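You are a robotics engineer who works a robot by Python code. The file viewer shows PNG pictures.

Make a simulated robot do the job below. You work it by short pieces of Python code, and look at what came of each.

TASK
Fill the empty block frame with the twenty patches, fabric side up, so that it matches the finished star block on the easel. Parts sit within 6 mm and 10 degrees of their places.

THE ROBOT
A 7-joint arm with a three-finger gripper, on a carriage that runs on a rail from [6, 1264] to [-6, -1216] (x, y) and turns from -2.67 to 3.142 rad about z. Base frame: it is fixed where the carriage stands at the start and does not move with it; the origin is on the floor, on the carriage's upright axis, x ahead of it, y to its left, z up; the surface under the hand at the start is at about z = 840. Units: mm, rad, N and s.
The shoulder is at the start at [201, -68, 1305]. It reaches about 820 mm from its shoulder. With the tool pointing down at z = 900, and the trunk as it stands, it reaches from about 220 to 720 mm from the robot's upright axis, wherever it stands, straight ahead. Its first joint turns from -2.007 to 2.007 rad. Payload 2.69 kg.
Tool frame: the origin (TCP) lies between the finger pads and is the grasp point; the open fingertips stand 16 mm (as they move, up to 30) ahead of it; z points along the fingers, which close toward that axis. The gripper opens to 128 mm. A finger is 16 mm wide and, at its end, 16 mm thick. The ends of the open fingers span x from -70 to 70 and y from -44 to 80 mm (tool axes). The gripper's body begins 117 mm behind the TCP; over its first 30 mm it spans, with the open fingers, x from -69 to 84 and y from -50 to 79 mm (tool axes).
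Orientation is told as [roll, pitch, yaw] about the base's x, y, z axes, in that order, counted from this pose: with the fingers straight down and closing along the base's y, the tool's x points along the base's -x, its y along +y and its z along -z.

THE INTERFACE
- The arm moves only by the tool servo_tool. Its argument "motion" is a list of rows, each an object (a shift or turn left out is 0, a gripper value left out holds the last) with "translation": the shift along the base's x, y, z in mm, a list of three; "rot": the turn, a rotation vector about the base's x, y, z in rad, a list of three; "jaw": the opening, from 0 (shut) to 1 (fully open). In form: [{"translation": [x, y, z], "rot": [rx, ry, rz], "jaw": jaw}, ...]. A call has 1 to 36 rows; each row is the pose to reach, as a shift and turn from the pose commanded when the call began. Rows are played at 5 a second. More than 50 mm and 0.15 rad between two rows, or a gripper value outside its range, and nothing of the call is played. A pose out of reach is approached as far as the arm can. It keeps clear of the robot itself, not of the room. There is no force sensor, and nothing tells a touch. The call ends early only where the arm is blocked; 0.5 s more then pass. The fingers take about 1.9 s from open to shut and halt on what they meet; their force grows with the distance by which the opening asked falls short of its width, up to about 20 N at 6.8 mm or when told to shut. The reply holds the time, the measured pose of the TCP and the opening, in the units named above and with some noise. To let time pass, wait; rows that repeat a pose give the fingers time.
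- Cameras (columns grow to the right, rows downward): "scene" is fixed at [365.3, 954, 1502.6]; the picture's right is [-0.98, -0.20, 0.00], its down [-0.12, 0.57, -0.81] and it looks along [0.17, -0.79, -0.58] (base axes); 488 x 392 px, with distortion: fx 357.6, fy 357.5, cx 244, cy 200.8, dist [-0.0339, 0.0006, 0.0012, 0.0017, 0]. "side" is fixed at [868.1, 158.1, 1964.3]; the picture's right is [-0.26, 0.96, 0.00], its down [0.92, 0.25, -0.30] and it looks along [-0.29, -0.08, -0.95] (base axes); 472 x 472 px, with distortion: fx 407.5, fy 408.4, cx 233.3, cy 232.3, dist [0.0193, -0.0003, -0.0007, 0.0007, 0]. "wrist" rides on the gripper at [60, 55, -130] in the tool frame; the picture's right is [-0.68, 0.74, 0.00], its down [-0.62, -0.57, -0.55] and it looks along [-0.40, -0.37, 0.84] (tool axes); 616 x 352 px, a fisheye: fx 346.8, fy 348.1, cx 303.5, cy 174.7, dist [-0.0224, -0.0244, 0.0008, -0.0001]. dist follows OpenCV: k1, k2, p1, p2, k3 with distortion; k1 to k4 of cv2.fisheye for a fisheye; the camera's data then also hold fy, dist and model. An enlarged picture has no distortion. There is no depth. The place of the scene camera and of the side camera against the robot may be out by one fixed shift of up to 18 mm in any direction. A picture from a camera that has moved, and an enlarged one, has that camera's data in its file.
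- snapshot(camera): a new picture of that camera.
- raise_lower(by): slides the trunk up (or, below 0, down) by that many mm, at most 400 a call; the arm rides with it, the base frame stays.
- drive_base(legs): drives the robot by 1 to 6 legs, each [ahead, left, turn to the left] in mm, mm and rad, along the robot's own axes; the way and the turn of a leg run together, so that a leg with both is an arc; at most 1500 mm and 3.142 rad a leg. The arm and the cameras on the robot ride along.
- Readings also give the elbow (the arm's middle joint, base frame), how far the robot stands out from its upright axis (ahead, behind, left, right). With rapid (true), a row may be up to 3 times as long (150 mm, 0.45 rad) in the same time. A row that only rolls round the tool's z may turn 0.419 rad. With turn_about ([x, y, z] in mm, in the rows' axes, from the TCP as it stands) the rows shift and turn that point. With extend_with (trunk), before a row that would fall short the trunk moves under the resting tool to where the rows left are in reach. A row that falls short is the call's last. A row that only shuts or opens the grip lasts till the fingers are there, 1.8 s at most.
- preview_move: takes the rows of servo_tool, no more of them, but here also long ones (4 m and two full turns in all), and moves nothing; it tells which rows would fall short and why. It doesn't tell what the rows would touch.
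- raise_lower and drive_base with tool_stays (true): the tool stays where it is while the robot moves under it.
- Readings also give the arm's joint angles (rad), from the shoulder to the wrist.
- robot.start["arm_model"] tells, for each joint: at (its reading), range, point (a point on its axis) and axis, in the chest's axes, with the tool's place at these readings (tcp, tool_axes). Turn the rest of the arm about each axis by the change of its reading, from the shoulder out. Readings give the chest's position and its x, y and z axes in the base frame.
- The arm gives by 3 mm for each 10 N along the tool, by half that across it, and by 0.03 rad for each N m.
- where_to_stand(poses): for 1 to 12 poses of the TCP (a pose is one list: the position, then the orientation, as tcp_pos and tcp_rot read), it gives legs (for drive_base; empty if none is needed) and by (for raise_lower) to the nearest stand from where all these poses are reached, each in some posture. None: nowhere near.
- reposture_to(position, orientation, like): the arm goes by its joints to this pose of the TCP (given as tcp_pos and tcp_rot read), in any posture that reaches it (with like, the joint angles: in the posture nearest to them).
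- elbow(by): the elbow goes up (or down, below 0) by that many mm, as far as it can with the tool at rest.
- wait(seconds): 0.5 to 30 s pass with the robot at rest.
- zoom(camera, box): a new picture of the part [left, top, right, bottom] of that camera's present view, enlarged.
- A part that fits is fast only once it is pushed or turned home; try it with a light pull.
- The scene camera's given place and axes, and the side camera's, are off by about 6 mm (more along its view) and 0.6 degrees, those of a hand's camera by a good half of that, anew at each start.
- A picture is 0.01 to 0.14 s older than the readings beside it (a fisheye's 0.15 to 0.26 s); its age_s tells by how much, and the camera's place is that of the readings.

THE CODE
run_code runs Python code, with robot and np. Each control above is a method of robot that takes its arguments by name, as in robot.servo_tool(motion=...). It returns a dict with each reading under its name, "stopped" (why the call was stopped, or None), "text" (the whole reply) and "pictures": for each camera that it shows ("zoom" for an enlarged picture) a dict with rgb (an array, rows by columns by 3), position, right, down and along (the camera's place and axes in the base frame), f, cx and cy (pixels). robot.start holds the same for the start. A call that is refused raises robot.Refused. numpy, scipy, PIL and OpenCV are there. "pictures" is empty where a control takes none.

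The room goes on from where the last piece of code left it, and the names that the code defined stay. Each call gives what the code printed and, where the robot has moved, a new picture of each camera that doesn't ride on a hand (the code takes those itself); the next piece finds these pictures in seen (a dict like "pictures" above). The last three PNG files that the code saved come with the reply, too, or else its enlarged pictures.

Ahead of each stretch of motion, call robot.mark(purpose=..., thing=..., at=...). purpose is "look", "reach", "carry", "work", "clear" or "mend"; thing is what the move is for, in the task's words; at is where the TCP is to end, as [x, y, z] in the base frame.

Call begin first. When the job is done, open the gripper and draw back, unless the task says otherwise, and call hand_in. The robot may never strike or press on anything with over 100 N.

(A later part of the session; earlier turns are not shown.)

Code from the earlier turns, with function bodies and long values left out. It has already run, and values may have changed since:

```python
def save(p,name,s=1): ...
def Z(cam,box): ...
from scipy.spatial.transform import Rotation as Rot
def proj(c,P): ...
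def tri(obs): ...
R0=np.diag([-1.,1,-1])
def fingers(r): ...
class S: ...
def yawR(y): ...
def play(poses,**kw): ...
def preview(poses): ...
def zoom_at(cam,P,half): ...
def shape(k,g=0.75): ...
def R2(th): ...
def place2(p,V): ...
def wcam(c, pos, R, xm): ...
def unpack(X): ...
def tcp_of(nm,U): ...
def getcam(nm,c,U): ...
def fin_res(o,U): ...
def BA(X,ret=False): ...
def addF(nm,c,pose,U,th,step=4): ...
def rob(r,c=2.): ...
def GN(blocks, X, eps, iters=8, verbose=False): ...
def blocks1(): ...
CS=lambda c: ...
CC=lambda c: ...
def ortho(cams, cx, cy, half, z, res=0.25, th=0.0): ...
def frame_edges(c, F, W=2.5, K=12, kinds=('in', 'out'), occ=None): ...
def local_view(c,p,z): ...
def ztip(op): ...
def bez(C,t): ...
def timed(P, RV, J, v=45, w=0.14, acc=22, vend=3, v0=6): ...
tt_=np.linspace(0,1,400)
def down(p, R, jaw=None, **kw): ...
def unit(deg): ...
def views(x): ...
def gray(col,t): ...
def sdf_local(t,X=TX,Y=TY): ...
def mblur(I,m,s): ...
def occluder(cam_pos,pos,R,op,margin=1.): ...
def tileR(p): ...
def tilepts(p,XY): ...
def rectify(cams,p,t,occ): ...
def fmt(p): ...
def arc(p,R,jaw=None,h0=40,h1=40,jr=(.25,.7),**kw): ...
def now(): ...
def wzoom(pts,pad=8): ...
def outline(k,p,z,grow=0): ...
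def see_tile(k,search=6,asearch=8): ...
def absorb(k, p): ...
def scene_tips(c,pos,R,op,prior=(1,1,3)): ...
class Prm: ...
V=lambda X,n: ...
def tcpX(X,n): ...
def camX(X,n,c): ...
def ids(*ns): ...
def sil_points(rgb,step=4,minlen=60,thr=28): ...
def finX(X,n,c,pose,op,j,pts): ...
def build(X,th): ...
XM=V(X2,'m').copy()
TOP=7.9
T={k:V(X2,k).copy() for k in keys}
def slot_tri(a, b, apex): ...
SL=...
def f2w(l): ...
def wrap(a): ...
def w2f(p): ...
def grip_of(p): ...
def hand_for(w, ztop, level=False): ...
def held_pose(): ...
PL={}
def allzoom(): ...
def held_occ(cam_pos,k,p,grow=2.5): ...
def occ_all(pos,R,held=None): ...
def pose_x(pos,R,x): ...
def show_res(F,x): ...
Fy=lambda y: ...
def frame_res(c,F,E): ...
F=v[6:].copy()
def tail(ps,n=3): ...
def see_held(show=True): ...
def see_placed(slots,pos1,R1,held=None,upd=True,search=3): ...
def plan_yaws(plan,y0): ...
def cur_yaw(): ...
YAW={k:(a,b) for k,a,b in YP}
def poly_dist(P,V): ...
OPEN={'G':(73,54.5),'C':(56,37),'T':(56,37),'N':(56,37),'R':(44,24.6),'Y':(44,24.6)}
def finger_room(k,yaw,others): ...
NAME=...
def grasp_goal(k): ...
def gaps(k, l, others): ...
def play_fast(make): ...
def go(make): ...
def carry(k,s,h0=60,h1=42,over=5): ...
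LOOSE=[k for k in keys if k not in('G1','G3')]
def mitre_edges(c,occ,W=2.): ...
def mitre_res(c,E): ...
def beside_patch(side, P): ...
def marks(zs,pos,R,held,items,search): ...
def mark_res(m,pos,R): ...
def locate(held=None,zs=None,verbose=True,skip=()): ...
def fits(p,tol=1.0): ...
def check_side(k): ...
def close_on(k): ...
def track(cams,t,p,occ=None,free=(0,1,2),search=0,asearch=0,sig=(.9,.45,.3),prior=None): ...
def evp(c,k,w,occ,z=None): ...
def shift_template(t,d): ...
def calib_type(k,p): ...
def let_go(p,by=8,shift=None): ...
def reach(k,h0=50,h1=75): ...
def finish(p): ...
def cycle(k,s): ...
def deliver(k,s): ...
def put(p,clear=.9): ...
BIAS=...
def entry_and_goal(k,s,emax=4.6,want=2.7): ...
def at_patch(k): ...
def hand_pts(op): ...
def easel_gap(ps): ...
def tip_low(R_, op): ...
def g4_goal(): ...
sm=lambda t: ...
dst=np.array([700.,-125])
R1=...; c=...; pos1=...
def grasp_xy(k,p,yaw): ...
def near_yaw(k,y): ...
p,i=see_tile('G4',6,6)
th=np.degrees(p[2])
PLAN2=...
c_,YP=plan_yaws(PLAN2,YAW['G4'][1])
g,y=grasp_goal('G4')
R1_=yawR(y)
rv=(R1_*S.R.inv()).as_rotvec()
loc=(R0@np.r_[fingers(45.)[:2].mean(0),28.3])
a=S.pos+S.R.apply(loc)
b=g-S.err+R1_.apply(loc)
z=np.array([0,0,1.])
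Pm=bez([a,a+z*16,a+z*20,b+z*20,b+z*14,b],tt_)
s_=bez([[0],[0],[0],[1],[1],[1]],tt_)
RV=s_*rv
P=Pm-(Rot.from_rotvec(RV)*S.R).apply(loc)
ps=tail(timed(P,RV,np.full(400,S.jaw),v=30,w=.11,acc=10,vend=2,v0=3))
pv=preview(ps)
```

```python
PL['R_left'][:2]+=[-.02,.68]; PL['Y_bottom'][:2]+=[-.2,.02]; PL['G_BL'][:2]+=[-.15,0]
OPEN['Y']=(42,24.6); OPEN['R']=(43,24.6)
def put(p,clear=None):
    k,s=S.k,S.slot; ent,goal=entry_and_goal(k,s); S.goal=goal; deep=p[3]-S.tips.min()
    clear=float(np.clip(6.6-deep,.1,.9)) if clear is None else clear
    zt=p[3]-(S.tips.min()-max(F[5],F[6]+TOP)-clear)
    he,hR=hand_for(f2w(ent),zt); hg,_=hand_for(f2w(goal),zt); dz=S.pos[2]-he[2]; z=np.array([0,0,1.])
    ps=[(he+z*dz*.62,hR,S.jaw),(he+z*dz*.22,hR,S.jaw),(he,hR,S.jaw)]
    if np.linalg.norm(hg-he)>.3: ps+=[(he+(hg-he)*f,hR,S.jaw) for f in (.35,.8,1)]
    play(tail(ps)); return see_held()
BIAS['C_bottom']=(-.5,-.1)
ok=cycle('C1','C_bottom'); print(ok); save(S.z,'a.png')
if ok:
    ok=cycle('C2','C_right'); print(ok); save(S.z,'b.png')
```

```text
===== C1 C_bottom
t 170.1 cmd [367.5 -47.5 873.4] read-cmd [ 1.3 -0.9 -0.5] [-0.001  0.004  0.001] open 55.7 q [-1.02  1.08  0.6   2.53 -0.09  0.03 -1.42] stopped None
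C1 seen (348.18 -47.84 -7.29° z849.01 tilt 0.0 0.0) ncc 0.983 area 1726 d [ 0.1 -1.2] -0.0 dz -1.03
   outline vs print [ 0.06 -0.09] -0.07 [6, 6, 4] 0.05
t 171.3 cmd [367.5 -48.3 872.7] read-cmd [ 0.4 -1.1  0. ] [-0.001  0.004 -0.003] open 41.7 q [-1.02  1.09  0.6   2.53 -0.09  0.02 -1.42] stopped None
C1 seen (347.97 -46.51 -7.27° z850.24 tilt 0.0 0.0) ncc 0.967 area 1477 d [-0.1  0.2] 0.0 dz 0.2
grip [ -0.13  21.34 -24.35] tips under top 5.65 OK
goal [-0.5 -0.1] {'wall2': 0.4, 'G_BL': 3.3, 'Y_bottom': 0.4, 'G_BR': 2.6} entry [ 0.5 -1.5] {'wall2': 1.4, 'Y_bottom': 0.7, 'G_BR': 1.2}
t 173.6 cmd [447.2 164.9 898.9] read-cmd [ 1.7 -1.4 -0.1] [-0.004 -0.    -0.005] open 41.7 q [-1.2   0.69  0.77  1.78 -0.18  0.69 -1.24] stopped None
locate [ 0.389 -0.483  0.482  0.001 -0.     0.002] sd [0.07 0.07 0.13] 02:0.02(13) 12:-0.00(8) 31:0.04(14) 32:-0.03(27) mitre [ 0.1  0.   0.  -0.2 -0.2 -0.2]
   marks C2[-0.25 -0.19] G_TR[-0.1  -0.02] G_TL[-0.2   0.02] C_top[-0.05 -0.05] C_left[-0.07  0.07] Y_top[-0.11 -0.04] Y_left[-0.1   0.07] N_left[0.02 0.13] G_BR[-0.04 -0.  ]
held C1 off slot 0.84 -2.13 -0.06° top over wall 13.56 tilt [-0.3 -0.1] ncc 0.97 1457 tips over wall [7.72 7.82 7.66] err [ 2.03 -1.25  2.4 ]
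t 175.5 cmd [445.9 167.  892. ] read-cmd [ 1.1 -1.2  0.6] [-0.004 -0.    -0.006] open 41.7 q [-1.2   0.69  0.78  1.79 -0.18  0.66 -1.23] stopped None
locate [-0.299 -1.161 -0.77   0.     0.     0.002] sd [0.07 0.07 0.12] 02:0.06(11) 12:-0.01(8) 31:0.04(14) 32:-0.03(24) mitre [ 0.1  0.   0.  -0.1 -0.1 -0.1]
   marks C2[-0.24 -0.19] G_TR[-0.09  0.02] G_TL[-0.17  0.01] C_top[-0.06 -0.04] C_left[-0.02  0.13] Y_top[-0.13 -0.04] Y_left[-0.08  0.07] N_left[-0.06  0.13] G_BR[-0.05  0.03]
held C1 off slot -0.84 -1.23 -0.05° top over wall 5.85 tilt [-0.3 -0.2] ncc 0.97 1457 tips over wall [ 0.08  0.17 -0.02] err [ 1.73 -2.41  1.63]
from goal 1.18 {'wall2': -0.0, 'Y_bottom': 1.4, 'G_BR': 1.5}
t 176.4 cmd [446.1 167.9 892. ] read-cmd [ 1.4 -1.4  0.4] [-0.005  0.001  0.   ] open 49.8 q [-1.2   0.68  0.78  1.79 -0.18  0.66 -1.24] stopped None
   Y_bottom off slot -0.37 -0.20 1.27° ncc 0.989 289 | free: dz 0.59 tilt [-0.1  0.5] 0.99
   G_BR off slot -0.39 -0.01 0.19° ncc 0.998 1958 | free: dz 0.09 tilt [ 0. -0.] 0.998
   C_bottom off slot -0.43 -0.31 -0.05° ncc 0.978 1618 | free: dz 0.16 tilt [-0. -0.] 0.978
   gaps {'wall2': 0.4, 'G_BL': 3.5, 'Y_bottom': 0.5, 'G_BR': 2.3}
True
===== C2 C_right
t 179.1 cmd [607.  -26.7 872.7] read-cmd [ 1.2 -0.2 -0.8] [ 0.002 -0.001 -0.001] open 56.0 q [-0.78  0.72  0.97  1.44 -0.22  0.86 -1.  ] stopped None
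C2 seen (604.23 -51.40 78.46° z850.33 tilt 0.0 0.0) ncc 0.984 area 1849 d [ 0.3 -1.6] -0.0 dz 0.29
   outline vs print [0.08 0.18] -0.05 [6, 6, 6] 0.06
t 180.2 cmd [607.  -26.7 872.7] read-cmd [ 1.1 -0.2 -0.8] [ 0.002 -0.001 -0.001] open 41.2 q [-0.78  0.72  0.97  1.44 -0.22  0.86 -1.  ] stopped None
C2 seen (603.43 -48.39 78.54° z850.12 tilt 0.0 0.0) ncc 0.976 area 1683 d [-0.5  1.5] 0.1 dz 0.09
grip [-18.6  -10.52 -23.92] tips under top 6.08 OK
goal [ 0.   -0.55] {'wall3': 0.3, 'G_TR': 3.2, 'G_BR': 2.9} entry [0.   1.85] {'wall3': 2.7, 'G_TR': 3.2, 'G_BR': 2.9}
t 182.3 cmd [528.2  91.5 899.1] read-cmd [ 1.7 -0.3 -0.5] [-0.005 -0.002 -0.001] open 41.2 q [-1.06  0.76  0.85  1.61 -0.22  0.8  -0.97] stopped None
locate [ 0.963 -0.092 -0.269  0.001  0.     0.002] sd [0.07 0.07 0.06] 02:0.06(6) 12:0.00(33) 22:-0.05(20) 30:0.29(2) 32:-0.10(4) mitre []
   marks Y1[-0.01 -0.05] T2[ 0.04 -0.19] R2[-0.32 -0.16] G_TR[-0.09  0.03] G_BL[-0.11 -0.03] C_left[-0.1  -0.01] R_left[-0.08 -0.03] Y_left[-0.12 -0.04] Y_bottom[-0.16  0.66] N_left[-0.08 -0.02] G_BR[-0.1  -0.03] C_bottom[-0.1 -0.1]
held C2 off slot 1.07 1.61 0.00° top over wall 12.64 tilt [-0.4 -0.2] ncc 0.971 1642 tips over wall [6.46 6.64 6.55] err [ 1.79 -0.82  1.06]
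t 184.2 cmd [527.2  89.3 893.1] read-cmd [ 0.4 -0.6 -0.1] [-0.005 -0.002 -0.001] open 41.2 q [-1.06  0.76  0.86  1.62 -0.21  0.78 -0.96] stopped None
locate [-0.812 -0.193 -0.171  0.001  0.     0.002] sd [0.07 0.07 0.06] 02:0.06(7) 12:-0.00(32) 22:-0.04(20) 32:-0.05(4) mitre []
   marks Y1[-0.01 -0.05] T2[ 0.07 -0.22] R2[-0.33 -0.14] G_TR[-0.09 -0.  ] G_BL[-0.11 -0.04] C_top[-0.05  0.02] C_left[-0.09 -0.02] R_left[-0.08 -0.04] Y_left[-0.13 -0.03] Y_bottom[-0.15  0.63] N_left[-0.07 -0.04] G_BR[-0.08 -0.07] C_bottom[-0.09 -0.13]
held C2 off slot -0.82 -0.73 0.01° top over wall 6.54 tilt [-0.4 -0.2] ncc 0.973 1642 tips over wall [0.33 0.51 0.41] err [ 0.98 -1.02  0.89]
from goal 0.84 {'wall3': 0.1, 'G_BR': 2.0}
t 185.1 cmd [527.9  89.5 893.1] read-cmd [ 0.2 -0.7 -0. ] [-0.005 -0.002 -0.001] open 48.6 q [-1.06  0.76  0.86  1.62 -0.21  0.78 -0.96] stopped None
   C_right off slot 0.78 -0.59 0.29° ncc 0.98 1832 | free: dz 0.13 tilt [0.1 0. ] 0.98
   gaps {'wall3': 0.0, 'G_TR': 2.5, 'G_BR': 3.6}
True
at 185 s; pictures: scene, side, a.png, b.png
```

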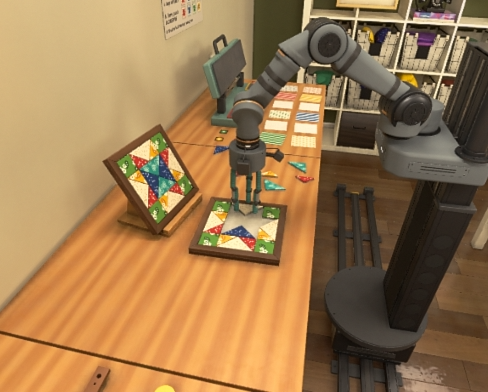

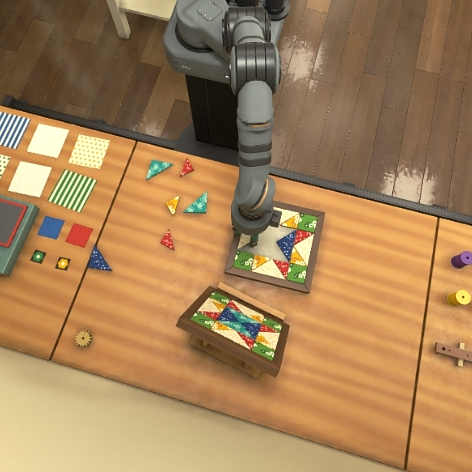

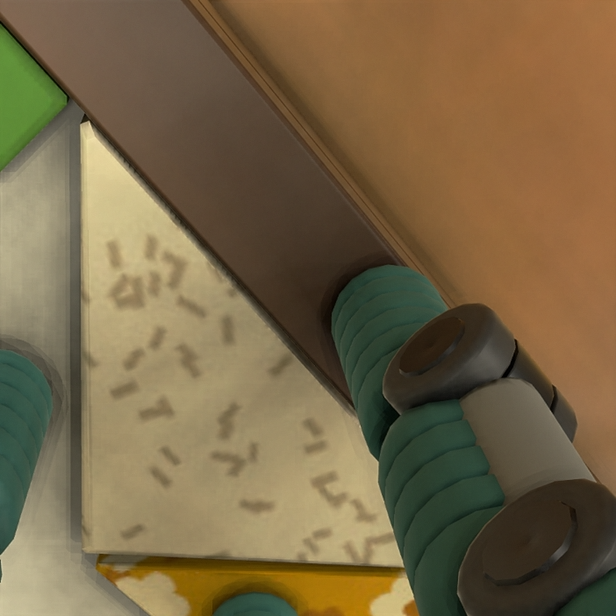

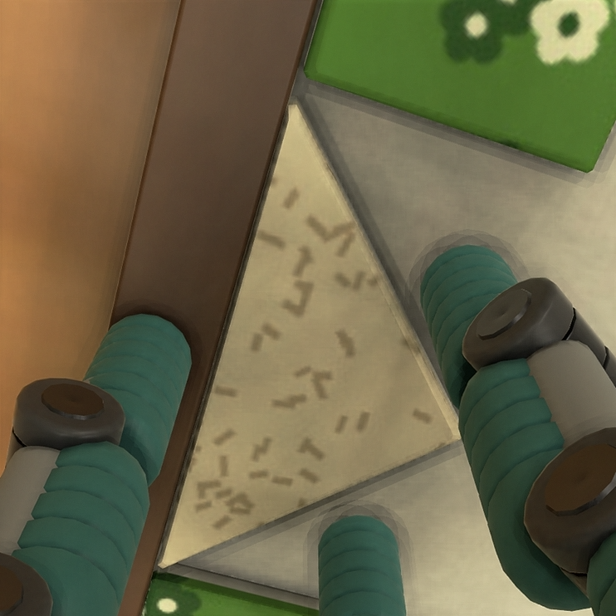

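```python
def refresh(pos1,R1):
    # take over what the last picture showed of patches that have been nudged
    for m in S.M:
        if m['name'] in PL and m['area']>400 and m['dist']<260:
            d=mark_res(m,pos1,R1).reshape(2,2).mean(0)
            if np.linalg.norm(d)>.35: PL[m['name']][:2]+=d; print('   nudged',m['name'],d.round(2))
PL['Y_bottom'][:2]+=[-.1,.65]
def finish(p):
    l=w2f(p); g=gaps(S.k,l,[o for o in PL if o!=S.slot]); d=np.linalg.norm((l-S.goal)[:2])
    print('from goal %.2f'%d,{o:round(float(v),1) for o,v in g.items() if v<4})
    if not(p[3]-F[5]<7.6 and d<2.0 and abs(np.degrees(wrap(l[2]-S.goal[2])))<1 and abs(np.degrees(p[4:])).max()<2.5): print('DOES NOT FIT'); return False
    return let_go(p,shift=None if d<1.15 else l+(S.goal-l)*[.8,.8,0]+[0,0,wrap(S.goal[2]-l[2])])
BIAS.update(R_bottom=(-.7,-.2),R_right=(.7,-.9),Y_right=(.1,-.9))
ok=cycle('R2','R_bottom'); print(ok); save(S.z,'a.png')
if ok:
    ok=cycle('R1','R_right'); print(ok); save(S.z,'b.png')
if ok:
    ok=cycle('Y1','Y_right'); print(ok); save(S.z,'c.png')
```

```text
===== R2 R_bottom
t 187.6 cmd [ 602.6 -131.   873.1] read-cmd [ 1.9 -1.3  2.5] [-0.005  0.     0.003] open 42.1 q [-0.75  0.92  0.98  1.46 -0.22  0.83 -0.93] stopped None
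R2 seen (596.56 -120.15 -58.14° z847.97 tilt 0.0 0.0) ncc 0.997 area 740 d [ 0.4 -0.9] -0.0 dz -2.06
   outline vs print [-0.01 -0.18] -0.28 [6, 6, 4] 0.11
t 189.0 cmd [ 602.9 -131.7  871.6] read-cmd [-0.6 -0.9  0.6] [-0.004  0.003 -0.002] open 28.7 q [-0.75  0.92  0.98  1.45 -0.22  0.82 -0.92] stopped None
R2 seen (596.03 -119.30 -58.09° z850.33 tilt 0.0 0.0) ncc 0.996 area 603 d [-0.1 -0. ] 0.0 dz 0.29
grip [ -0.14  14.86 -24.17] tips under top 5.48 OK
goal [-0.7 -0.2] {'wall2': 1.2, 'Y_bottom': 3.4, 'G_BR': 1.2, 'C_bottom': 1.2} entry [2.7 1.2] {'Y_bottom': 3.8, 'G_BR': 2.6, 'C_bottom': 2.6}
t 191.7 cmd [465.1 131.9 897.8] read-cmd [ 0.5 -1.4  0. ] [-0.004  0.009  0.   ] open 28.7 q [-1.26  0.87  0.81  1.74 -0.18  0.7  -0.59] stopped None
locate [ 0.234 -2.274 -1.376  0.003 -0.003  0.001] sd [0.07 0.07 0.07] 02:0.08(3) 12:0.01(32) 32:0.01(17) mitre [ 0.1  0.  -0. ]
   marks T2[-0.15  0.12] G_TR[-0.06  0.06] G_BL[-0.03 -0.01] C_left[-0.02  0.06] Y_top[-0.07  0.04] R_left[-0.    0.02] Y_bottom[-0.03  0.04] G_BR[0.01 0.02] C_bottom[ 0.02 -0.01]
held R2 off slot 2.66 -0.97 0.23° top over wall 11.81 tilt [0.2 0.3] ncc 0.996 590 tips over wall [6.13 6.08 5.92] err [ 1.29 -2.43  1.53]
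t 193.6 cmd [461.7 132.6 892.6] read-cmd [ 0.3 -0.1 -0.2] [-0.004  0.009  0.004] open 28.7 q [-1.27  0.88  0.82  1.74 -0.18  0.68 -0.58] stopped None
locate [-0.354  0.854  0.131  0.003 -0.003  0.001] sd [0.07 0.07 0.06] 02:0.04(3) 12:-0.00(31) 32:-0.00(17) mitre [0.2 0.1 0. ]
   marks T2[-0.09  0.16] G_TR[-0.04  0.09] G_BL[ 0.   -0.04] C_left[0.03 0.05] R_left[0.04 0.02] Y_bottom[0.03 0.  ] G_BR[ 0.   -0.01] C_bottom[-0.21  0.1 ]
held R2 off slot -1.07 0.60 0.23° top over wall 6.72 tilt [0.2 0.3] ncc 0.997 590 tips over wall [1.12 1.09 0.91] err [ 0.94 -1.58  1.66]
from goal 0.88 {'wall2': 0.9, 'Y_bottom': 3.0, 'G_BR': 2.1, 'C_bottom': 0.2}
t 194.6 cmd [461.7 132.6 892.6] read-cmd [ 0.2 -0.1 -0.2] [-0.003  0.007 -0.005] open 36.3 q [-1.27  0.88  0.82  1.74 -0.18  0.68 -0.58] stopped None
   G_BR off slot -0.33 0.03 0.15° ncc 0.969 1147 | free: dz 0.02 tilt [-0.2  0. ] 0.969
   C_bottom off slot -0.63 -0.21 0.02° ncc 0.935 843 | free: dz 0.21 tilt [0.1 0.1] 0.935
   R_bottom off slot -0.86 0.72 0.11° ncc 0.998 666 | free: dz 0.10 tilt [ 0.1 -0.2] 0.998
   gaps {'wall2': 1.1, 'Y_bottom': 2.8, 'G_BR': 2.2, 'C_bottom': 0.6}
True
===== R1 R_right
t 197.4 cmd [ 368.  -140.6  872.4] read-cmd [ 1.7  0.  -0.6] [-0.002  0.001  0.004] open 42.4 q [-1.07  1.52  0.64  2.39 -0.05  0.13 -1.48] stopped None
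R1 seen (368.09 -158.57 89.07° z850.89 tilt 0.0 0.0) ncc 0.997 area 798 d [-0.8 -1.3] 0.0 dz 0.85
   outline vs print [-0.01  0.02] 0.19 [6, 6, 6] 0.07
t 198.5 cmd [ 368.  -140.6  872.4] read-cmd [ 1.8  0.  -0.6] [-0.002  0.001  0.004] open 29.5 q [-1.07  1.52  0.64  2.39 -0.05  0.13 -1.48] stopped None
R1 seen (369.35 -155.95 89.30° z850.15 tilt 0.0 0.0) ncc 0.994 area 699 d [0.5 1.3] 0.2 dz 0.11
grip [-13.2   -7.37 -22.98] tips under top 6.71 OK
goal [ 0.7 -0.9] {'wall3': 1.0, 'G_TR': 1.3, 'Y_top': 3.5, 'C_right': 1.1} entry [-0.7  2.7] {'G_TR': 2.7, 'Y_top': 2.6, 'C_right': 2.6}
t 201.3 cmd [561.9 106.8 898.7] read-cmd [-0.7 -0.5  3.2] [ 0.001  0.002 -0.001] open 29.5 q [-1.04  0.73  0.92  1.38 -0.26  0.98 -0.22] stopped None
locate [-2.121 -0.326  3.446  0.001 -0.003  0.001] sd [0.07 0.07 0.07] 02:-0.00(24) 12:-0.02(15) 22:-0.16(3) 32:0.02(10) mitre [-0.1 -0.1 -0.1 -0.  -0.1 -0.  -0.1 -0.1 -0. ]
   marks T2[ 0.25 -0.17] G_TL[-0.18 -0.1 ] C_top[-0.09 -0.02] C_left[0.06 0.06] R_top[-0.02  0.07] R_left[-0.01  0.09] Y_left[-0.15  0.04] N_left[0.05 0.06] G_BR[-0.1  -0.15] C_right[0.2  0.09]
held R1 off slot -2.92 2.55 -0.37° top over wall 16.61 tilt [0.1 0.2] ncc 0.996 674 tips over wall [9.68 9.59 9.63] err [-0.26 -0.55  4.22]
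t 203.1 cmd [565.5 103.5 889.3] read-cmd [-0.4  1.9  2.3] [ 0.003 -0.     0.004] open 29.5 q [-1.08  0.79  0.98  1.32 -0.26  0.98 -0.25] stopped None
locate [ 0.11   1.619 -0.534  0.     0.     0.   ] sd [0.06 0.06 0.06] 02:0.03(24) 12:-0.01(14) 22:-0.15(1) 32:0.01(11) mitre [-0.1 -0.1 -0.1 -0.  -0.  -0.   0.2 -0.  -0.1 -0. ]
   marks Y1[0.1  0.09] T2[ 0.16 -0.04] G_TL[-0.12  0.  ] C_top[-0.07  0.03] C_left[-0.02  0.06] R_top[-0.1   0.03] R_left[-0.04 -0.01] Y_left[-0.04  0.03] N_left[0.01 0.07] G_BR[-0.07 -0.05] C_right[ 0.41 -0.19]
held R1 off slot 0.89 0.69 0.22° top over wall 6.63 tilt [0.1 0.2] ncc 0.995 674 tips over wall [-0.25 -0.37 -0.34] err [-0.15  1.07  3.68]
from goal 1.60 {'wall3': 2.7, 'G_TR': 1.2, 'Y_top': 1.8, 'C_right': 2.4}
t 204.0 cmd [565.5 102.2 889.3] read-cmd [-0.8  0.4  3.4] [-0.001 -0.002 -0.001] open 37.3 q [-1.09  0.79  0.98  1.32 -0.26  0.97 -0.24] stopped None
   G_TR off slot 0.78 -0.84 0.04° ncc 0.962 449 | free: dz 1.63 tilt [-0.7  1.1] 0.963
   C_right off slot 1.19 -0.79 0.03° ncc 0.978 1370 | free: dz 0.11 tilt [-0.1  0.2] 0.978
   R_right off slot 2.58 -0.81 0.26° ncc 0.893 782 | free: dz 3.02 tilt [-3.5 -0.9] 0.996
   gaps {'wall3': 1.3, 'G_TR': 1.5, 'Y_top': 3.1, 'C_right': 1.3}
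False
at 204 s; pictures: scene, side, a.png, b.png
```

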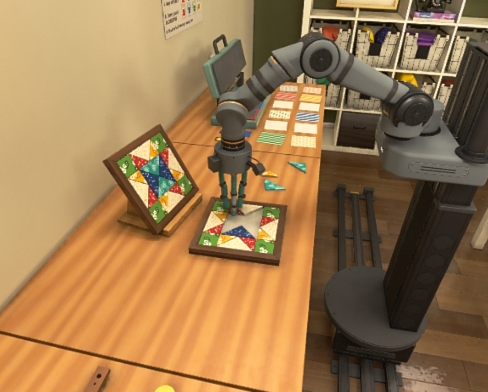

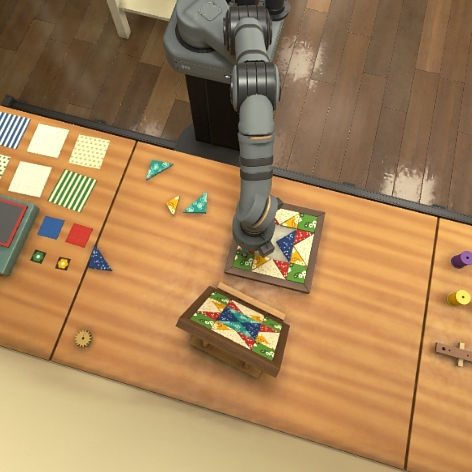

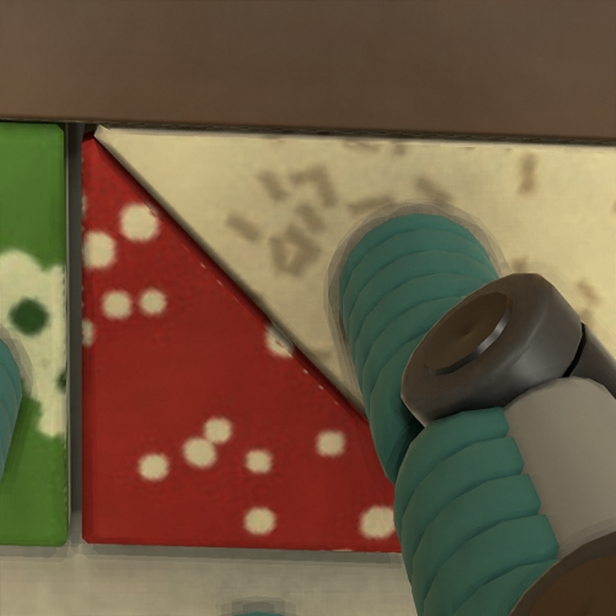

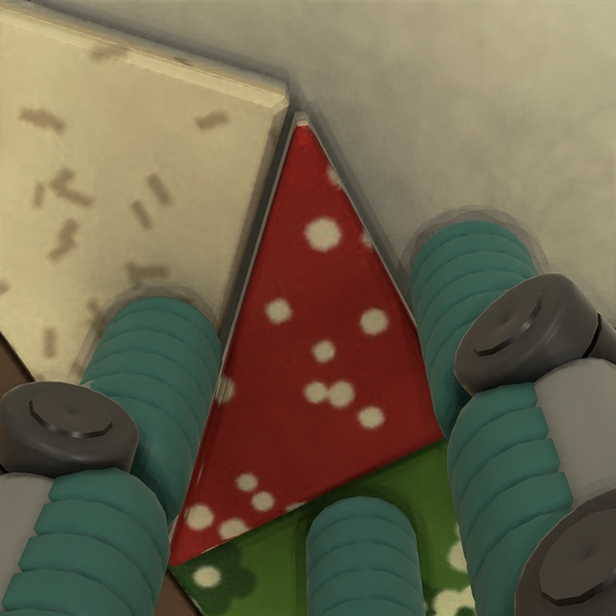

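```python
w=PL['R_right']; ctr=np.r_[place2(w,shape('R')[2]).mean(0),F[6]+TOP]; pos1,R1=now()
za=zoom_at('scene',ctr+[-2,19,5],33); zb=zoom_at('side',ctr+[-2,19,0],36)
for c in (CC(za),CS(zb)):
    oc=occluder(c['position'],pos1,R1,S.last['opening'],0)
    p_,i=track([c],'R',[*w,F[6]+TOP],oc,search=5,asearch=4,sig=(.8,.5)); d=w2f(p_)-SL['R_right']; print(d.round(2),i['ncc'],i['area'])
save(za,'a.png',2.5)
```

```text
[1.63 0.12 0.01] 0.993 236
[ 2.1   4.02 -0.09] 0.007 481
at 204 s; pictures: a.png
```

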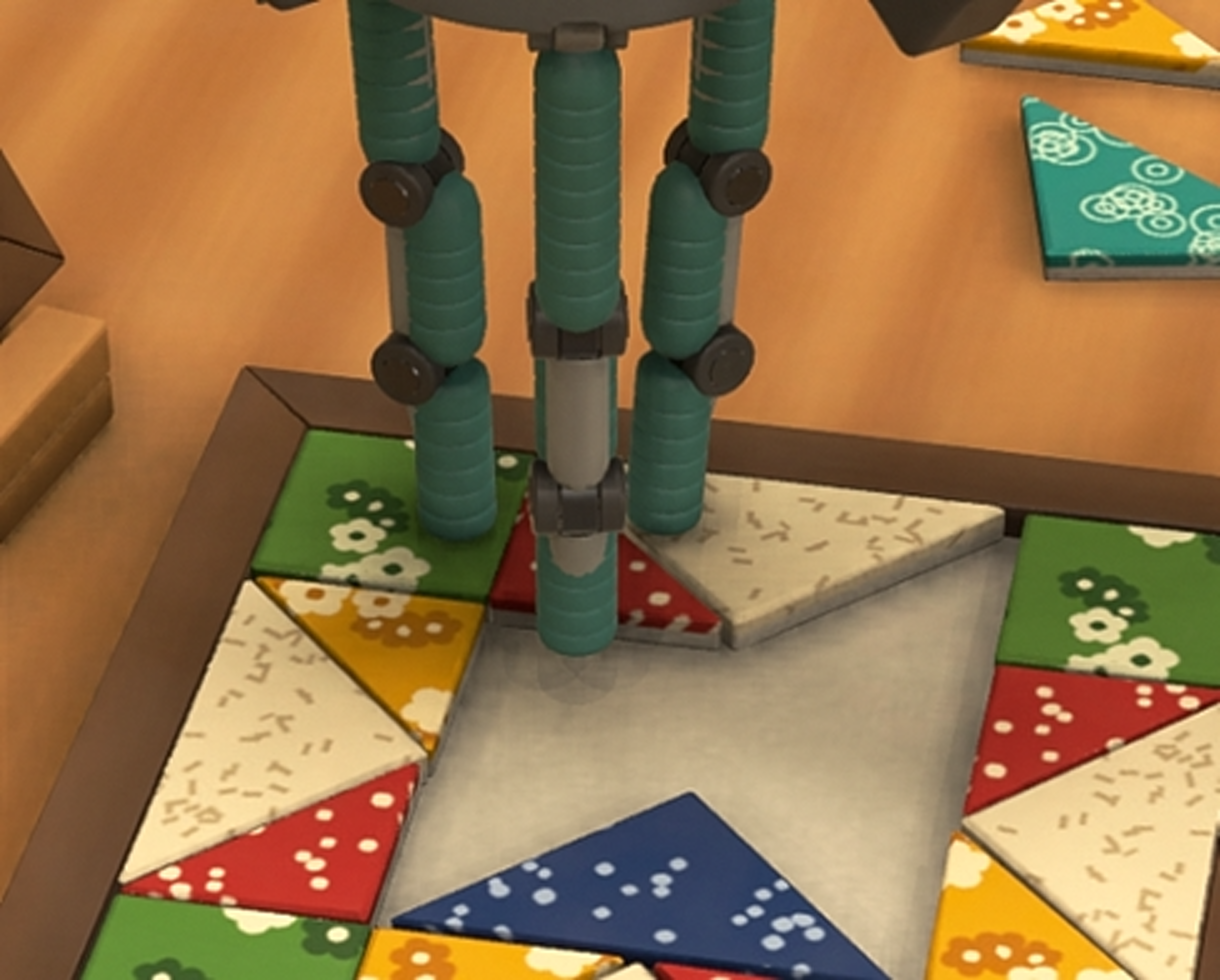

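```python
PL['R_right']=f2w(SL['R_right']+[1.63,.12,.005])
def let_go(p,by=8,shift=None):
    j=(S.last['opening']+by)/128; ps=[(S.pos,S.R,j)]
    if shift is not None:
        hp,hR=hand_for(f2w(shift),p[3]); ps=[(hp,hR,S.jaw),(hp,hR,S.jaw),(hp,hR,j)]; p=np.r_[f2w(shift),p[3:]]
    else: robot.mark(purpose='clear',thing=NAME[S.k[0]],at=[float(v) for v in S.pos+S.err+[0,0,40]])
    play(tail(ps,1)); PL[S.slot]=p[:3].copy()
    if S.k in LOOSE: LOOSE.remove(S.k)
    pos1,R1=locate(np.r_[p[:3],F[6]+TOP,0,0],skip=[S.slot],verbose=False); S.err=pos1-S.pos; S.Rm=R1; refresh(pos1,R1)
    nb=[o for o,v in gaps(S.k,w2f(p),[o for o in PL if o!=S.slot]).items() if v<2.5 and o in PL]
    o=see_placed(nb+[S.slot],pos1,R1)
    if S.slot not in o: return False
    print('   gaps',{o_:round(float(v),1) for o_,v in gaps(S.k,w2f(PL[S.slot]),[o_ for o_ in PL if o_!=S.slot]).items() if v<4})
    p6=o[S.slot][2]; return abs(p6[3]-F[6]-TOP)<1 and abs(np.degrees(p6[4:])).max()<2.5
BIAS['Y_right']=(.3,-1.0)
ok=cycle('Y1','Y_right'); print(ok); save(S.z,'a.png')
save(ortho([wcam(z,S.pos+S.err,S.Rm,XM) for z in S.zs],F[0],F[1],125,F[5],.25,F[2]),'b.png')
```

```text
===== Y1 Y_right
t 208.1 cmd [ 493.5 -152.6  870. ] read-cmd [ 1.4 -2.1  0.2] [-0.002 -0.003 -0.003] open 41.4 q [-0.72  1.    0.73  2.07 -0.1   0.4  -2.47] stopped None
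Y1 seen (492.99 -135.71 -89.11° z852.50 tilt 0.0 0.0) ncc 0.992 area 687 d [-0.9  1.1] -0.1 dz 2.47
NOT AS EXPECTED
False
at 208 s; pictures: scene, side, a.png, b.png
```

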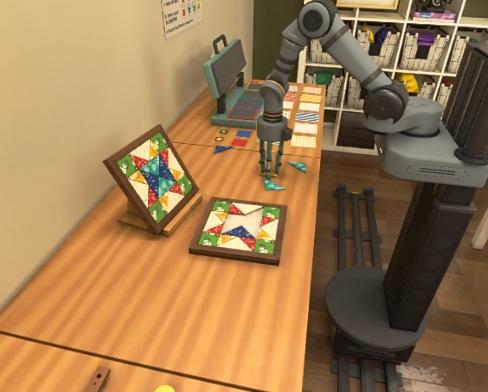

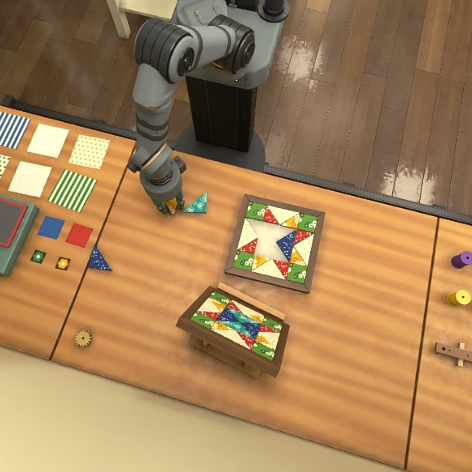

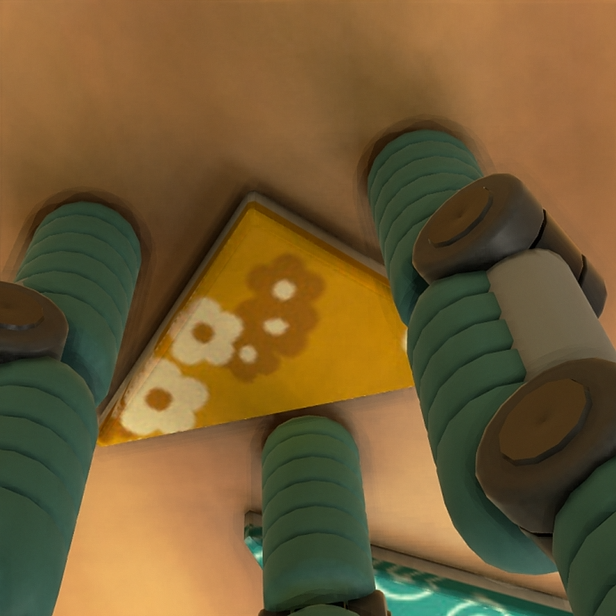

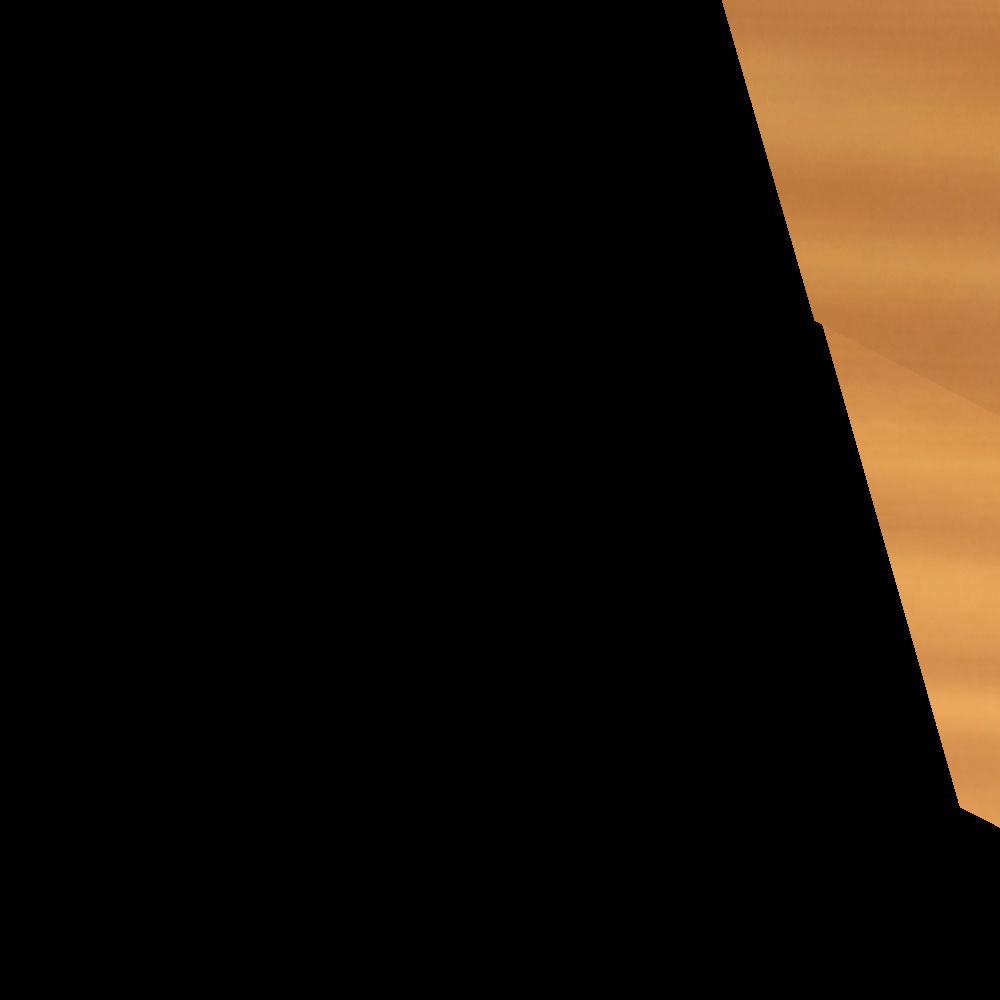

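```python
def survey(slots,upd=True,use_scene=True):
    zs_=CS(zoom_at('side',[F[0]-2,F[1]+19,F[5]],46)); zc_=CC(zoom_at('scene',[F[0]-2,F[1]+19,F[5]],54)); out={}
    for s in slots:
        p_,i=track([zs_],s[0],[*PL[s],F[6]+TOP],search=3,asearch=2,sig=(.8,.5)); d=w2f(p_)-SL[s]; txt='%-9s %5.2f %5.2f %5.2f° ncc %.3f  vs map %s'%(s,d[0],d[1],np.degrees(wrap(d[2])),i['ncc'],(p_[:2]-PL[s][:2]).round(2))
        if use_scene:
            q_,j=track([zc_],s[0],p_,search=4,asearch=0,sig=(1.,.7)); ctr=np.r_[place2(p_[:3],shape(s)[2]).mean(0),F[6]+TOP]; ctq=np.r_[place2(q_[:3],shape(s)[2]).mean(0),F[6]+TOP]
            P3,_=tri([(zs_,proj(zs_,ctr)[0]),(zc_,proj(zc_,ctq)[0])]); txt+='  height %.2f (ncc %.2f)'%(P3[2]-F[6]-TOP,j['ncc'])
        print(txt); out[s]=(p_,i)
        if upd and i['ncc']>.95 and np.linalg.norm(p_[:2]-PL[s][:2])>.45: PL[s]=p_[:3].copy()
    S.zside=zs_; S.zscene=zc_; return out
_=survey(list(PL))
save(ortho([S.zside],F[0],F[1],122,F[5],.27,F[2]),'b.png')
k='Y1'; p=S.p; absorb(k,p); g,y=grasp_goal(k); tgt=g-S.err; S.fix=(S.pos+(tgt-S.pos)*[.7,.7,.95],yawR(y))
ok=close_on(k); save(S.z,'a.png')
```

```text
G_TR       0.62 -0.49 -0.04° ncc 0.999  vs map [-0.17  0.35]  height 0.19 (ncc 0.99)
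G_TL      -0.25  0.25  0.28° ncc 0.999  vs map [-0.11  0.22]  height 0.13 (ncc 1.00)
G_BL      -0.47  0.82 -0.44° ncc 0.999  vs map [0.03 0.33]  height 0.15 (ncc 1.00)
C_top      0.69  0.40  0.08° ncc 0.999  vs map [-0.09  0.31]  height 0.16 (ncc 0.99)
C_left     0.79  0.67 -0.46° ncc 0.999  vs map [0.01 0.31]  height 0.13 (ncc 1.00)
Y_top      0.45  1.24 -0.43° ncc 0.999  vs map [-0.14  0.33]  height 0.16 (ncc 0.99)
R_top      1.49  0.81  0.65° ncc 1.000  vs map [-0.1   0.31]  height 0.15 (ncc 0.99)
R_left     0.43  0.79 -0.99° ncc 1.000  vs map [0.16 0.21]  height 0.13 (ncc 0.99)
Y_left     0.58  0.31 -0.02° ncc 0.999  vs map [-0.03  0.31]  height 0.12 (ncc 0.99)
Y_bottom  -0.38  0.14  1.06° ncc 0.998  vs map [0.04 0.41]  height 0.17 (ncc 0.99)
N_left     0.04  0.11 -0.32° ncc 0.999  vs map [0.02 0.38]  height 0.15 (ncc 1.00)
G_BR      -0.51  0.37  0.13° ncc 0.998  vs map [-0.18  0.34]  height 0.21 (ncc 0.99)
C_bottom  -0.71  0.17 -0.01° ncc 0.999  vs map [-0.09  0.37]  height 0.18 (ncc 0.99)
C_right    1.00 -0.45 -0.03° ncc 0.999  vs map [-0.2   0.33]  height 0.18 (ncc 0.99)
R_bottom  -1.03  1.05  0.06° ncc 0.999  vs map [-0.18  0.33]  height 0.18 (ncc 0.99)
R_right    1.49 -0.18  0.20° ncc 1.000  vs map [-0.13 -0.3 ]  height 0.19 (ncc 0.98)
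t 213.4 cmd [ 492.9 -151.8  872.4] read-cmd [ 0.1 -0.5 -0.7] [ 0.001 -0.     0.001] open 28.7 q [-0.72  1.    0.72  2.07 -0.1   0.4  -2.48] stopped None
Y1 seen (494.44 -137.24 -89.02° z851.47 tilt 0.0 0.0) ncc 0.99 area 508 d [ 0.6 -0.4] 0.1 dz 1.43
grip [ 12.84  -7.77 -22.39] tips under top 7.26 OK
at 213 s; pictures: scene, side, b.png, a.png
```

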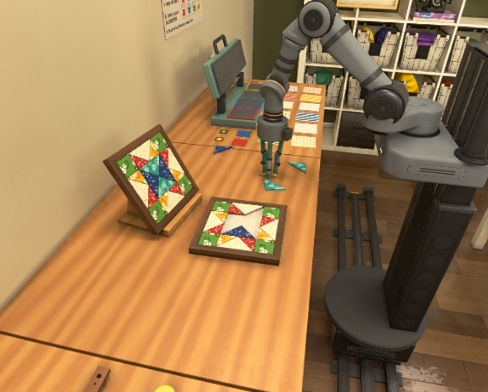

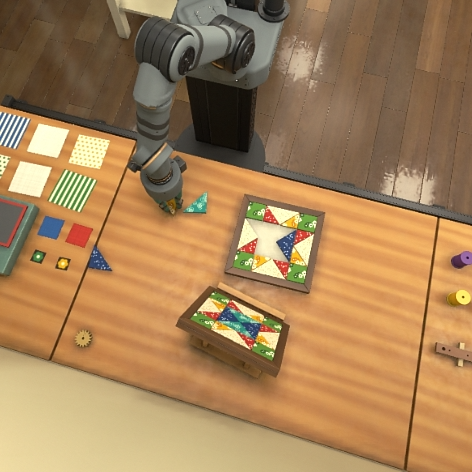

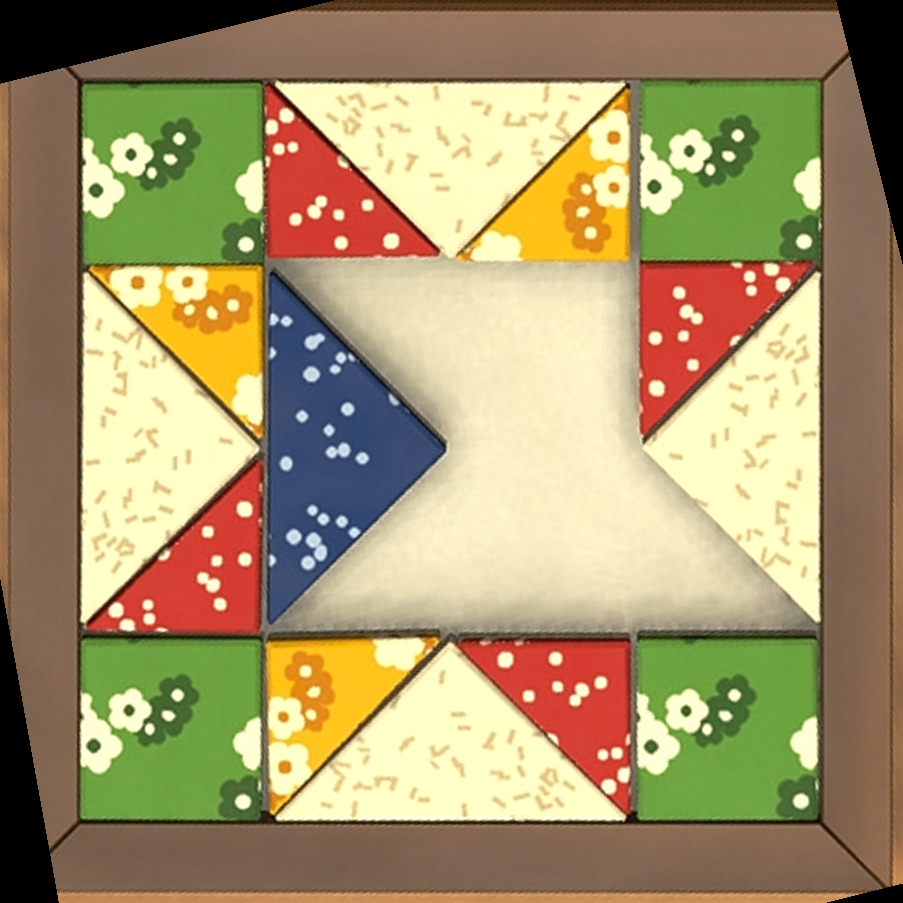

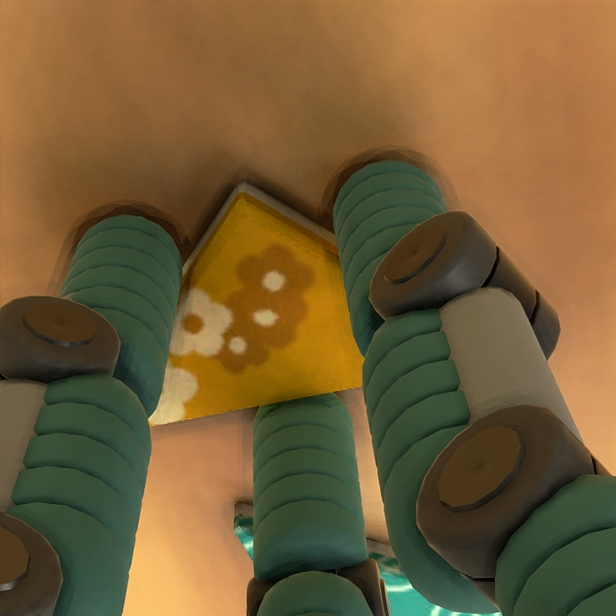

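```python
PL['R_right']=f2w(SL['R_right']+[1.6,-.5,.004])
ERR=np.array([.8,-.9,1.8]); S.err=ERR.copy()
p=carry('Y1','Y_right'); S.yaw=YAW['Y1'][1]
p=put(p); S.p=p
ok=finish(p); print(ok); save(S.z,'a.png')
```

```text
goal [ 0.3 -1. ] {'wall3': 0.9, 'G_BR': 2.1, 'C_right': 2.0, 'R_bottom': 3.3, 'R_right': 3.7} entry [0.9 0.8] {'wall3': 2.7, 'G_BR': 2.7, 'C_right': 2.8, 'R_bottom': 3.2, 'R_right': 4.0}
t 218.3 cmd [493.3 104.2 897.1] read-cmd [ 0.4 -2.1  0.1] [0.006 0.006 0.003] open 28.7 q [-1.27  0.98  0.83  1.63 -0.2   0.8   0.32] stopped None
locate [ 0.222 -1.277 -0.277 -0.001 -0.001  0.   ] sd [0.05 0.05 0.06] 02:0.01(35) 12:-0.03(10) 22:-0.09(13) 32:0.06(9) mitre [ 0.  -0.  -0.  -0.2 -0.2 -0.2  0.  -0.  -0. ]
   marks T2[-0.07 -0.07] G_TL[-0.12  0.03] G_BL[-0.02  0.09] C_top[-0.11  0.07] C_left[-0.03  0.1 ] Y_top[-0.17  0.03] R_top[-0.11  0.07] R_left[-0.02  0.07] Y_left[-0.07  0.07] N_left[-0.03  0.11] G_BR[-0.09 -0.04] C_bottom[-0.06  0.01] R_bottom[-0.13 -0.03]
held Y1 off slot 1.14 -0.49 0.22° top over wall 12.14 tilt [ 0.1 -0.1] ncc 0.991 488 tips over wall [5.45 5.43 5.22] err [ 1.02 -2.18  1.52]
t 220.2 cmd [492.5 103.7 892. ] read-cmd [ 1.3 -1.3  0.1] [-0.004  0.006 -0.001] open 28.7 q [-1.28  0.99  0.84  1.63 -0.21  0.78  0.35] stopped None
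locate [-0.124  0.68  -0.231  0.    -0.004 -0.   ] sd [0.04 0.05 0.06] 02:0.02(34) 12:-0.02(10) 22:-0.08(14) 32:0.07(9) mitre [ 0.   0.  -0.  -0.2 -0.2 -0.2  0.  -0.  -0. ]
   marks T2[-0.08 -0.14] G_TR[-0.1 -0. ] G_TL[-0.13  0.03] G_BL[-0.01  0.06] C_top[-0.11  0.07] C_left[-0.02  0.11] Y_top[-0.16  0.03] R_top[-0.11  0.08] R_left[-0.02  0.08] Y_left[-0.08  0.07] N_left[-0.02  0.12] G_BR[-0.09 -0.02] C_bottom[-0.06  0.03] R_bottom[-0.14 -0.02]
held Y1 off slot 0.12 -0.31 -0.14° top over wall 7.42 tilt [-0.  -0.2] ncc 0.991 486 tips over wall [0.   0.16 0.11] err [ 0.9  -1.5   1.29]
from goal 0.71 {'wall3': 1.7, 'G_BR': 1.8, 'C_right': 2.5, 'R_bottom': 2.5, 'R_right': 3.7}
t 221.0 cmd [492.5 103.7 892. ] read-cmd [ 1.3 -1.3  0.2] [-0.004  0.004 -0.001] open 36.5 q [-1.28  0.99  0.84  1.63 -0.21  0.78  0.35] stopped None
   G_BR off slot -0.40 -0.03 0.16° ncc 0.994 1230 | free: dz 0.19 tilt [-0.3 -0.2] 0.995
   Y_right off slot 0.57 0.17 1.11° ncc 0.991 624 | free: dz 0.32 tilt [0.1 0.3] 0.991
   gaps {'wall3': 1.6, 'G_BR': 2.1, 'C_right': 2.0, 'R_bottom': 2.6}
True
at 221 s; pictures: scene, side, a.png
```

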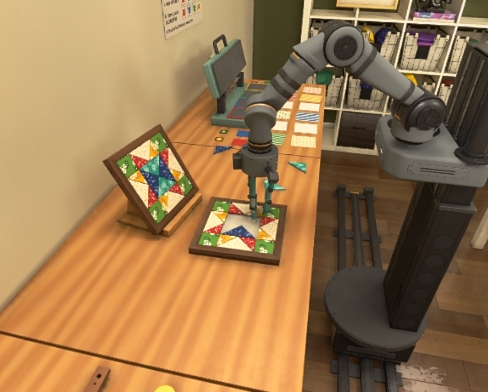

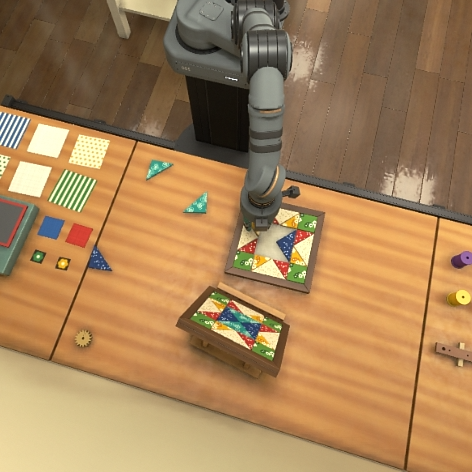

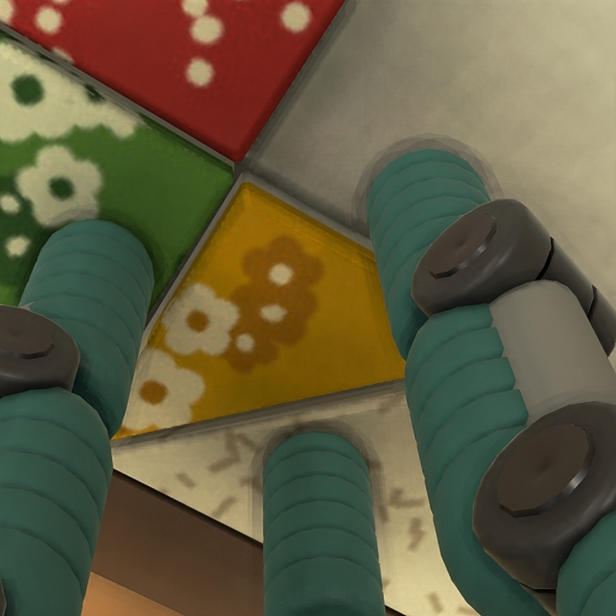

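```python
BIAS.update(T_top=(1.1,1.2),T_bottom=(-.9,1.1))
def cycle(k,s):
    print('=====',k,s); S.err=np.array([1.2,-.7,1.3])
    if not reach(k) or not close_on(k): return False
    S.err=np.array([.8,-1.1,1.7])
    return deliver(k,s)
TIP=2.5
ok=cycle('T1','T_top'); print(ok); save(S.z,'a.png')
if ok:
    ok=cycle('T2','T_bottom'); print(ok); save(S.z,'b.png')
```

```text
===== T1 T_top
t 224.7 cmd [ 389.4 -234.7  873.3] read-cmd [-0.2 -0.7 -0.2] [-0.007 -0.003 -0.003] open 55.4 q [-0.84  1.53  0.68  2.25 -0.07  0.24 -2.09] stopped None
T1 seen (404.53 -219.68 -131.37° z850.58 tilt 0.0 0.0) ncc 0.996 area 1632 d [-0.1 -0.2] -0.0 dz 0.55
   outline vs print [-0.06 -0.27] -0.04 [3, 5, 5] 0.04
   template corrected
t 225.8 cmd [ 389.4 -234.7  873.3] read-cmd [-0.2 -0.8 -0.1] [-0.007 -0.003 -0.003] open 41.2 q [-0.84  1.53  0.68  2.25 -0.08  0.24 -2.09] stopped None
T1 seen (405.23 -219.70 -131.43° z850.03 tilt 0.0 0.0) ncc 0.994 area 1264 d [ 0.7 -0.5] -0.0 dz -0.01
grip [ 18.09 -11.02 -24.05] tips under top 5.94 OK
goal [1.1 1.2] {'G_TL': 1.3, 'C_top': 1.5, 'Y_top': 0.8, 'R_top': 1.7, 'Y_left': 1.4, 'N_left': 1.1} entry [-0.1 -0.8] {'G_TR': 2.6, 'G_TL': 3.3, 'C_top': 2.7, 'Y_top': 2.0, 'R_top': 2.9, 'Y_left': 3.4, 'N_left': 1.6, 'R_right': 2.2}
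t 229.3 cmd [554.9 169.1 898.8] read-cmd [ 0.8  1.1 -1.3] [-0.     0.004 -0.005] open 41.2 q [-1.04  0.6   1.    1.23 -0.29  1.07 -0.38] stopped None
locate [ 0.427  0.911 -0.933  0.001 -0.002  0.011] sd [0.05 0.05 0.03] 02:0.07(7) 12:-0.02(28) 22:-0.18(1) 32:0.00(25) mitre [ 0.   0.1  0.  -0.1 -0.1 -0.1 -0.1 -0.1 -0.1]
   marks T2[0.16 0.13] G_TL[-0.16  0.02] G_BL[-0.05  0.08] C_top[0.   0.08] C_left[-0.07  0.07] Y_top[0.01 0.06] R_left[-0.02  0.05] Y_left[-0.06  0.03] N_left[0.01 0.15] G_BR[0.01 0.05] C_bottom[-0.07 -0.03] C_right[-0.05 -0.02] R_bottom[-0.12 -0.05] Y_right[-0.07  0.02]
held T1 off slot 0.44 0.45 0.52° top over wall 11.89 tilt [ 0.3 -0.1] ncc 0.996 1228 tips over wall [6.07 6.04 5.96] err [ 1.23 -0.19  0.77]
t 231.1 cmd [555.5 170.1 893.6] read-cmd [ 1.4 -0.9  1.2] [-0.001  0.002 -0.004] open 41.2 q [-1.04  0.6   1.01  1.23 -0.28  1.06 -0.37] stopped None
locate [-0.062 -1.57   1.06   0.002 -0.     0.001] sd [0.05 0.05 0.03] 02:0.08(8) 12:-0.02(27) 22:-0.17(2) 32:-0.00(26) mitre [ 0.   0.   0.  -0.2 -0.1 -0.1 -0.1 -0.1 -0.1]
   marks T2[0.18 0.17] G_TL[-0.23  0.01] G_BL[-0.03  0.02] C_top[-0.01  0.15] C_left[-0.05  0.07] Y_top[-0.05  0.1 ] R_left[-0.01  0.06] Y_left[-0.12  0.04] N_left[0.06 0.11] G_BR[-0.02  0.  ] C_bottom[-0.05 -0.01] C_right[-0.08 -0.02] R_bottom[-0.14 -0.05] Y_right[-0.02  0.03]
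held T1 off slot 1.00 -0.50 -0.47° top over wall 7.88 tilt [ 0.4 -0.1] ncc 0.996 1228 tips over wall [1.91 1.88 1.83] err [ 1.17 -1.76  1.83]
from goal 1.70 {'G_TR': 2.9, 'G_TL': 3.0, 'C_top': 1.6, 'Y_top': 1.2, 'R_top': 1.4, 'Y_left': 3.1, 'N_left': 2.2, 'R_right': 2.5}
DOES NOT FIT
False
at 231 s; pictures: scene, side, a.png
```

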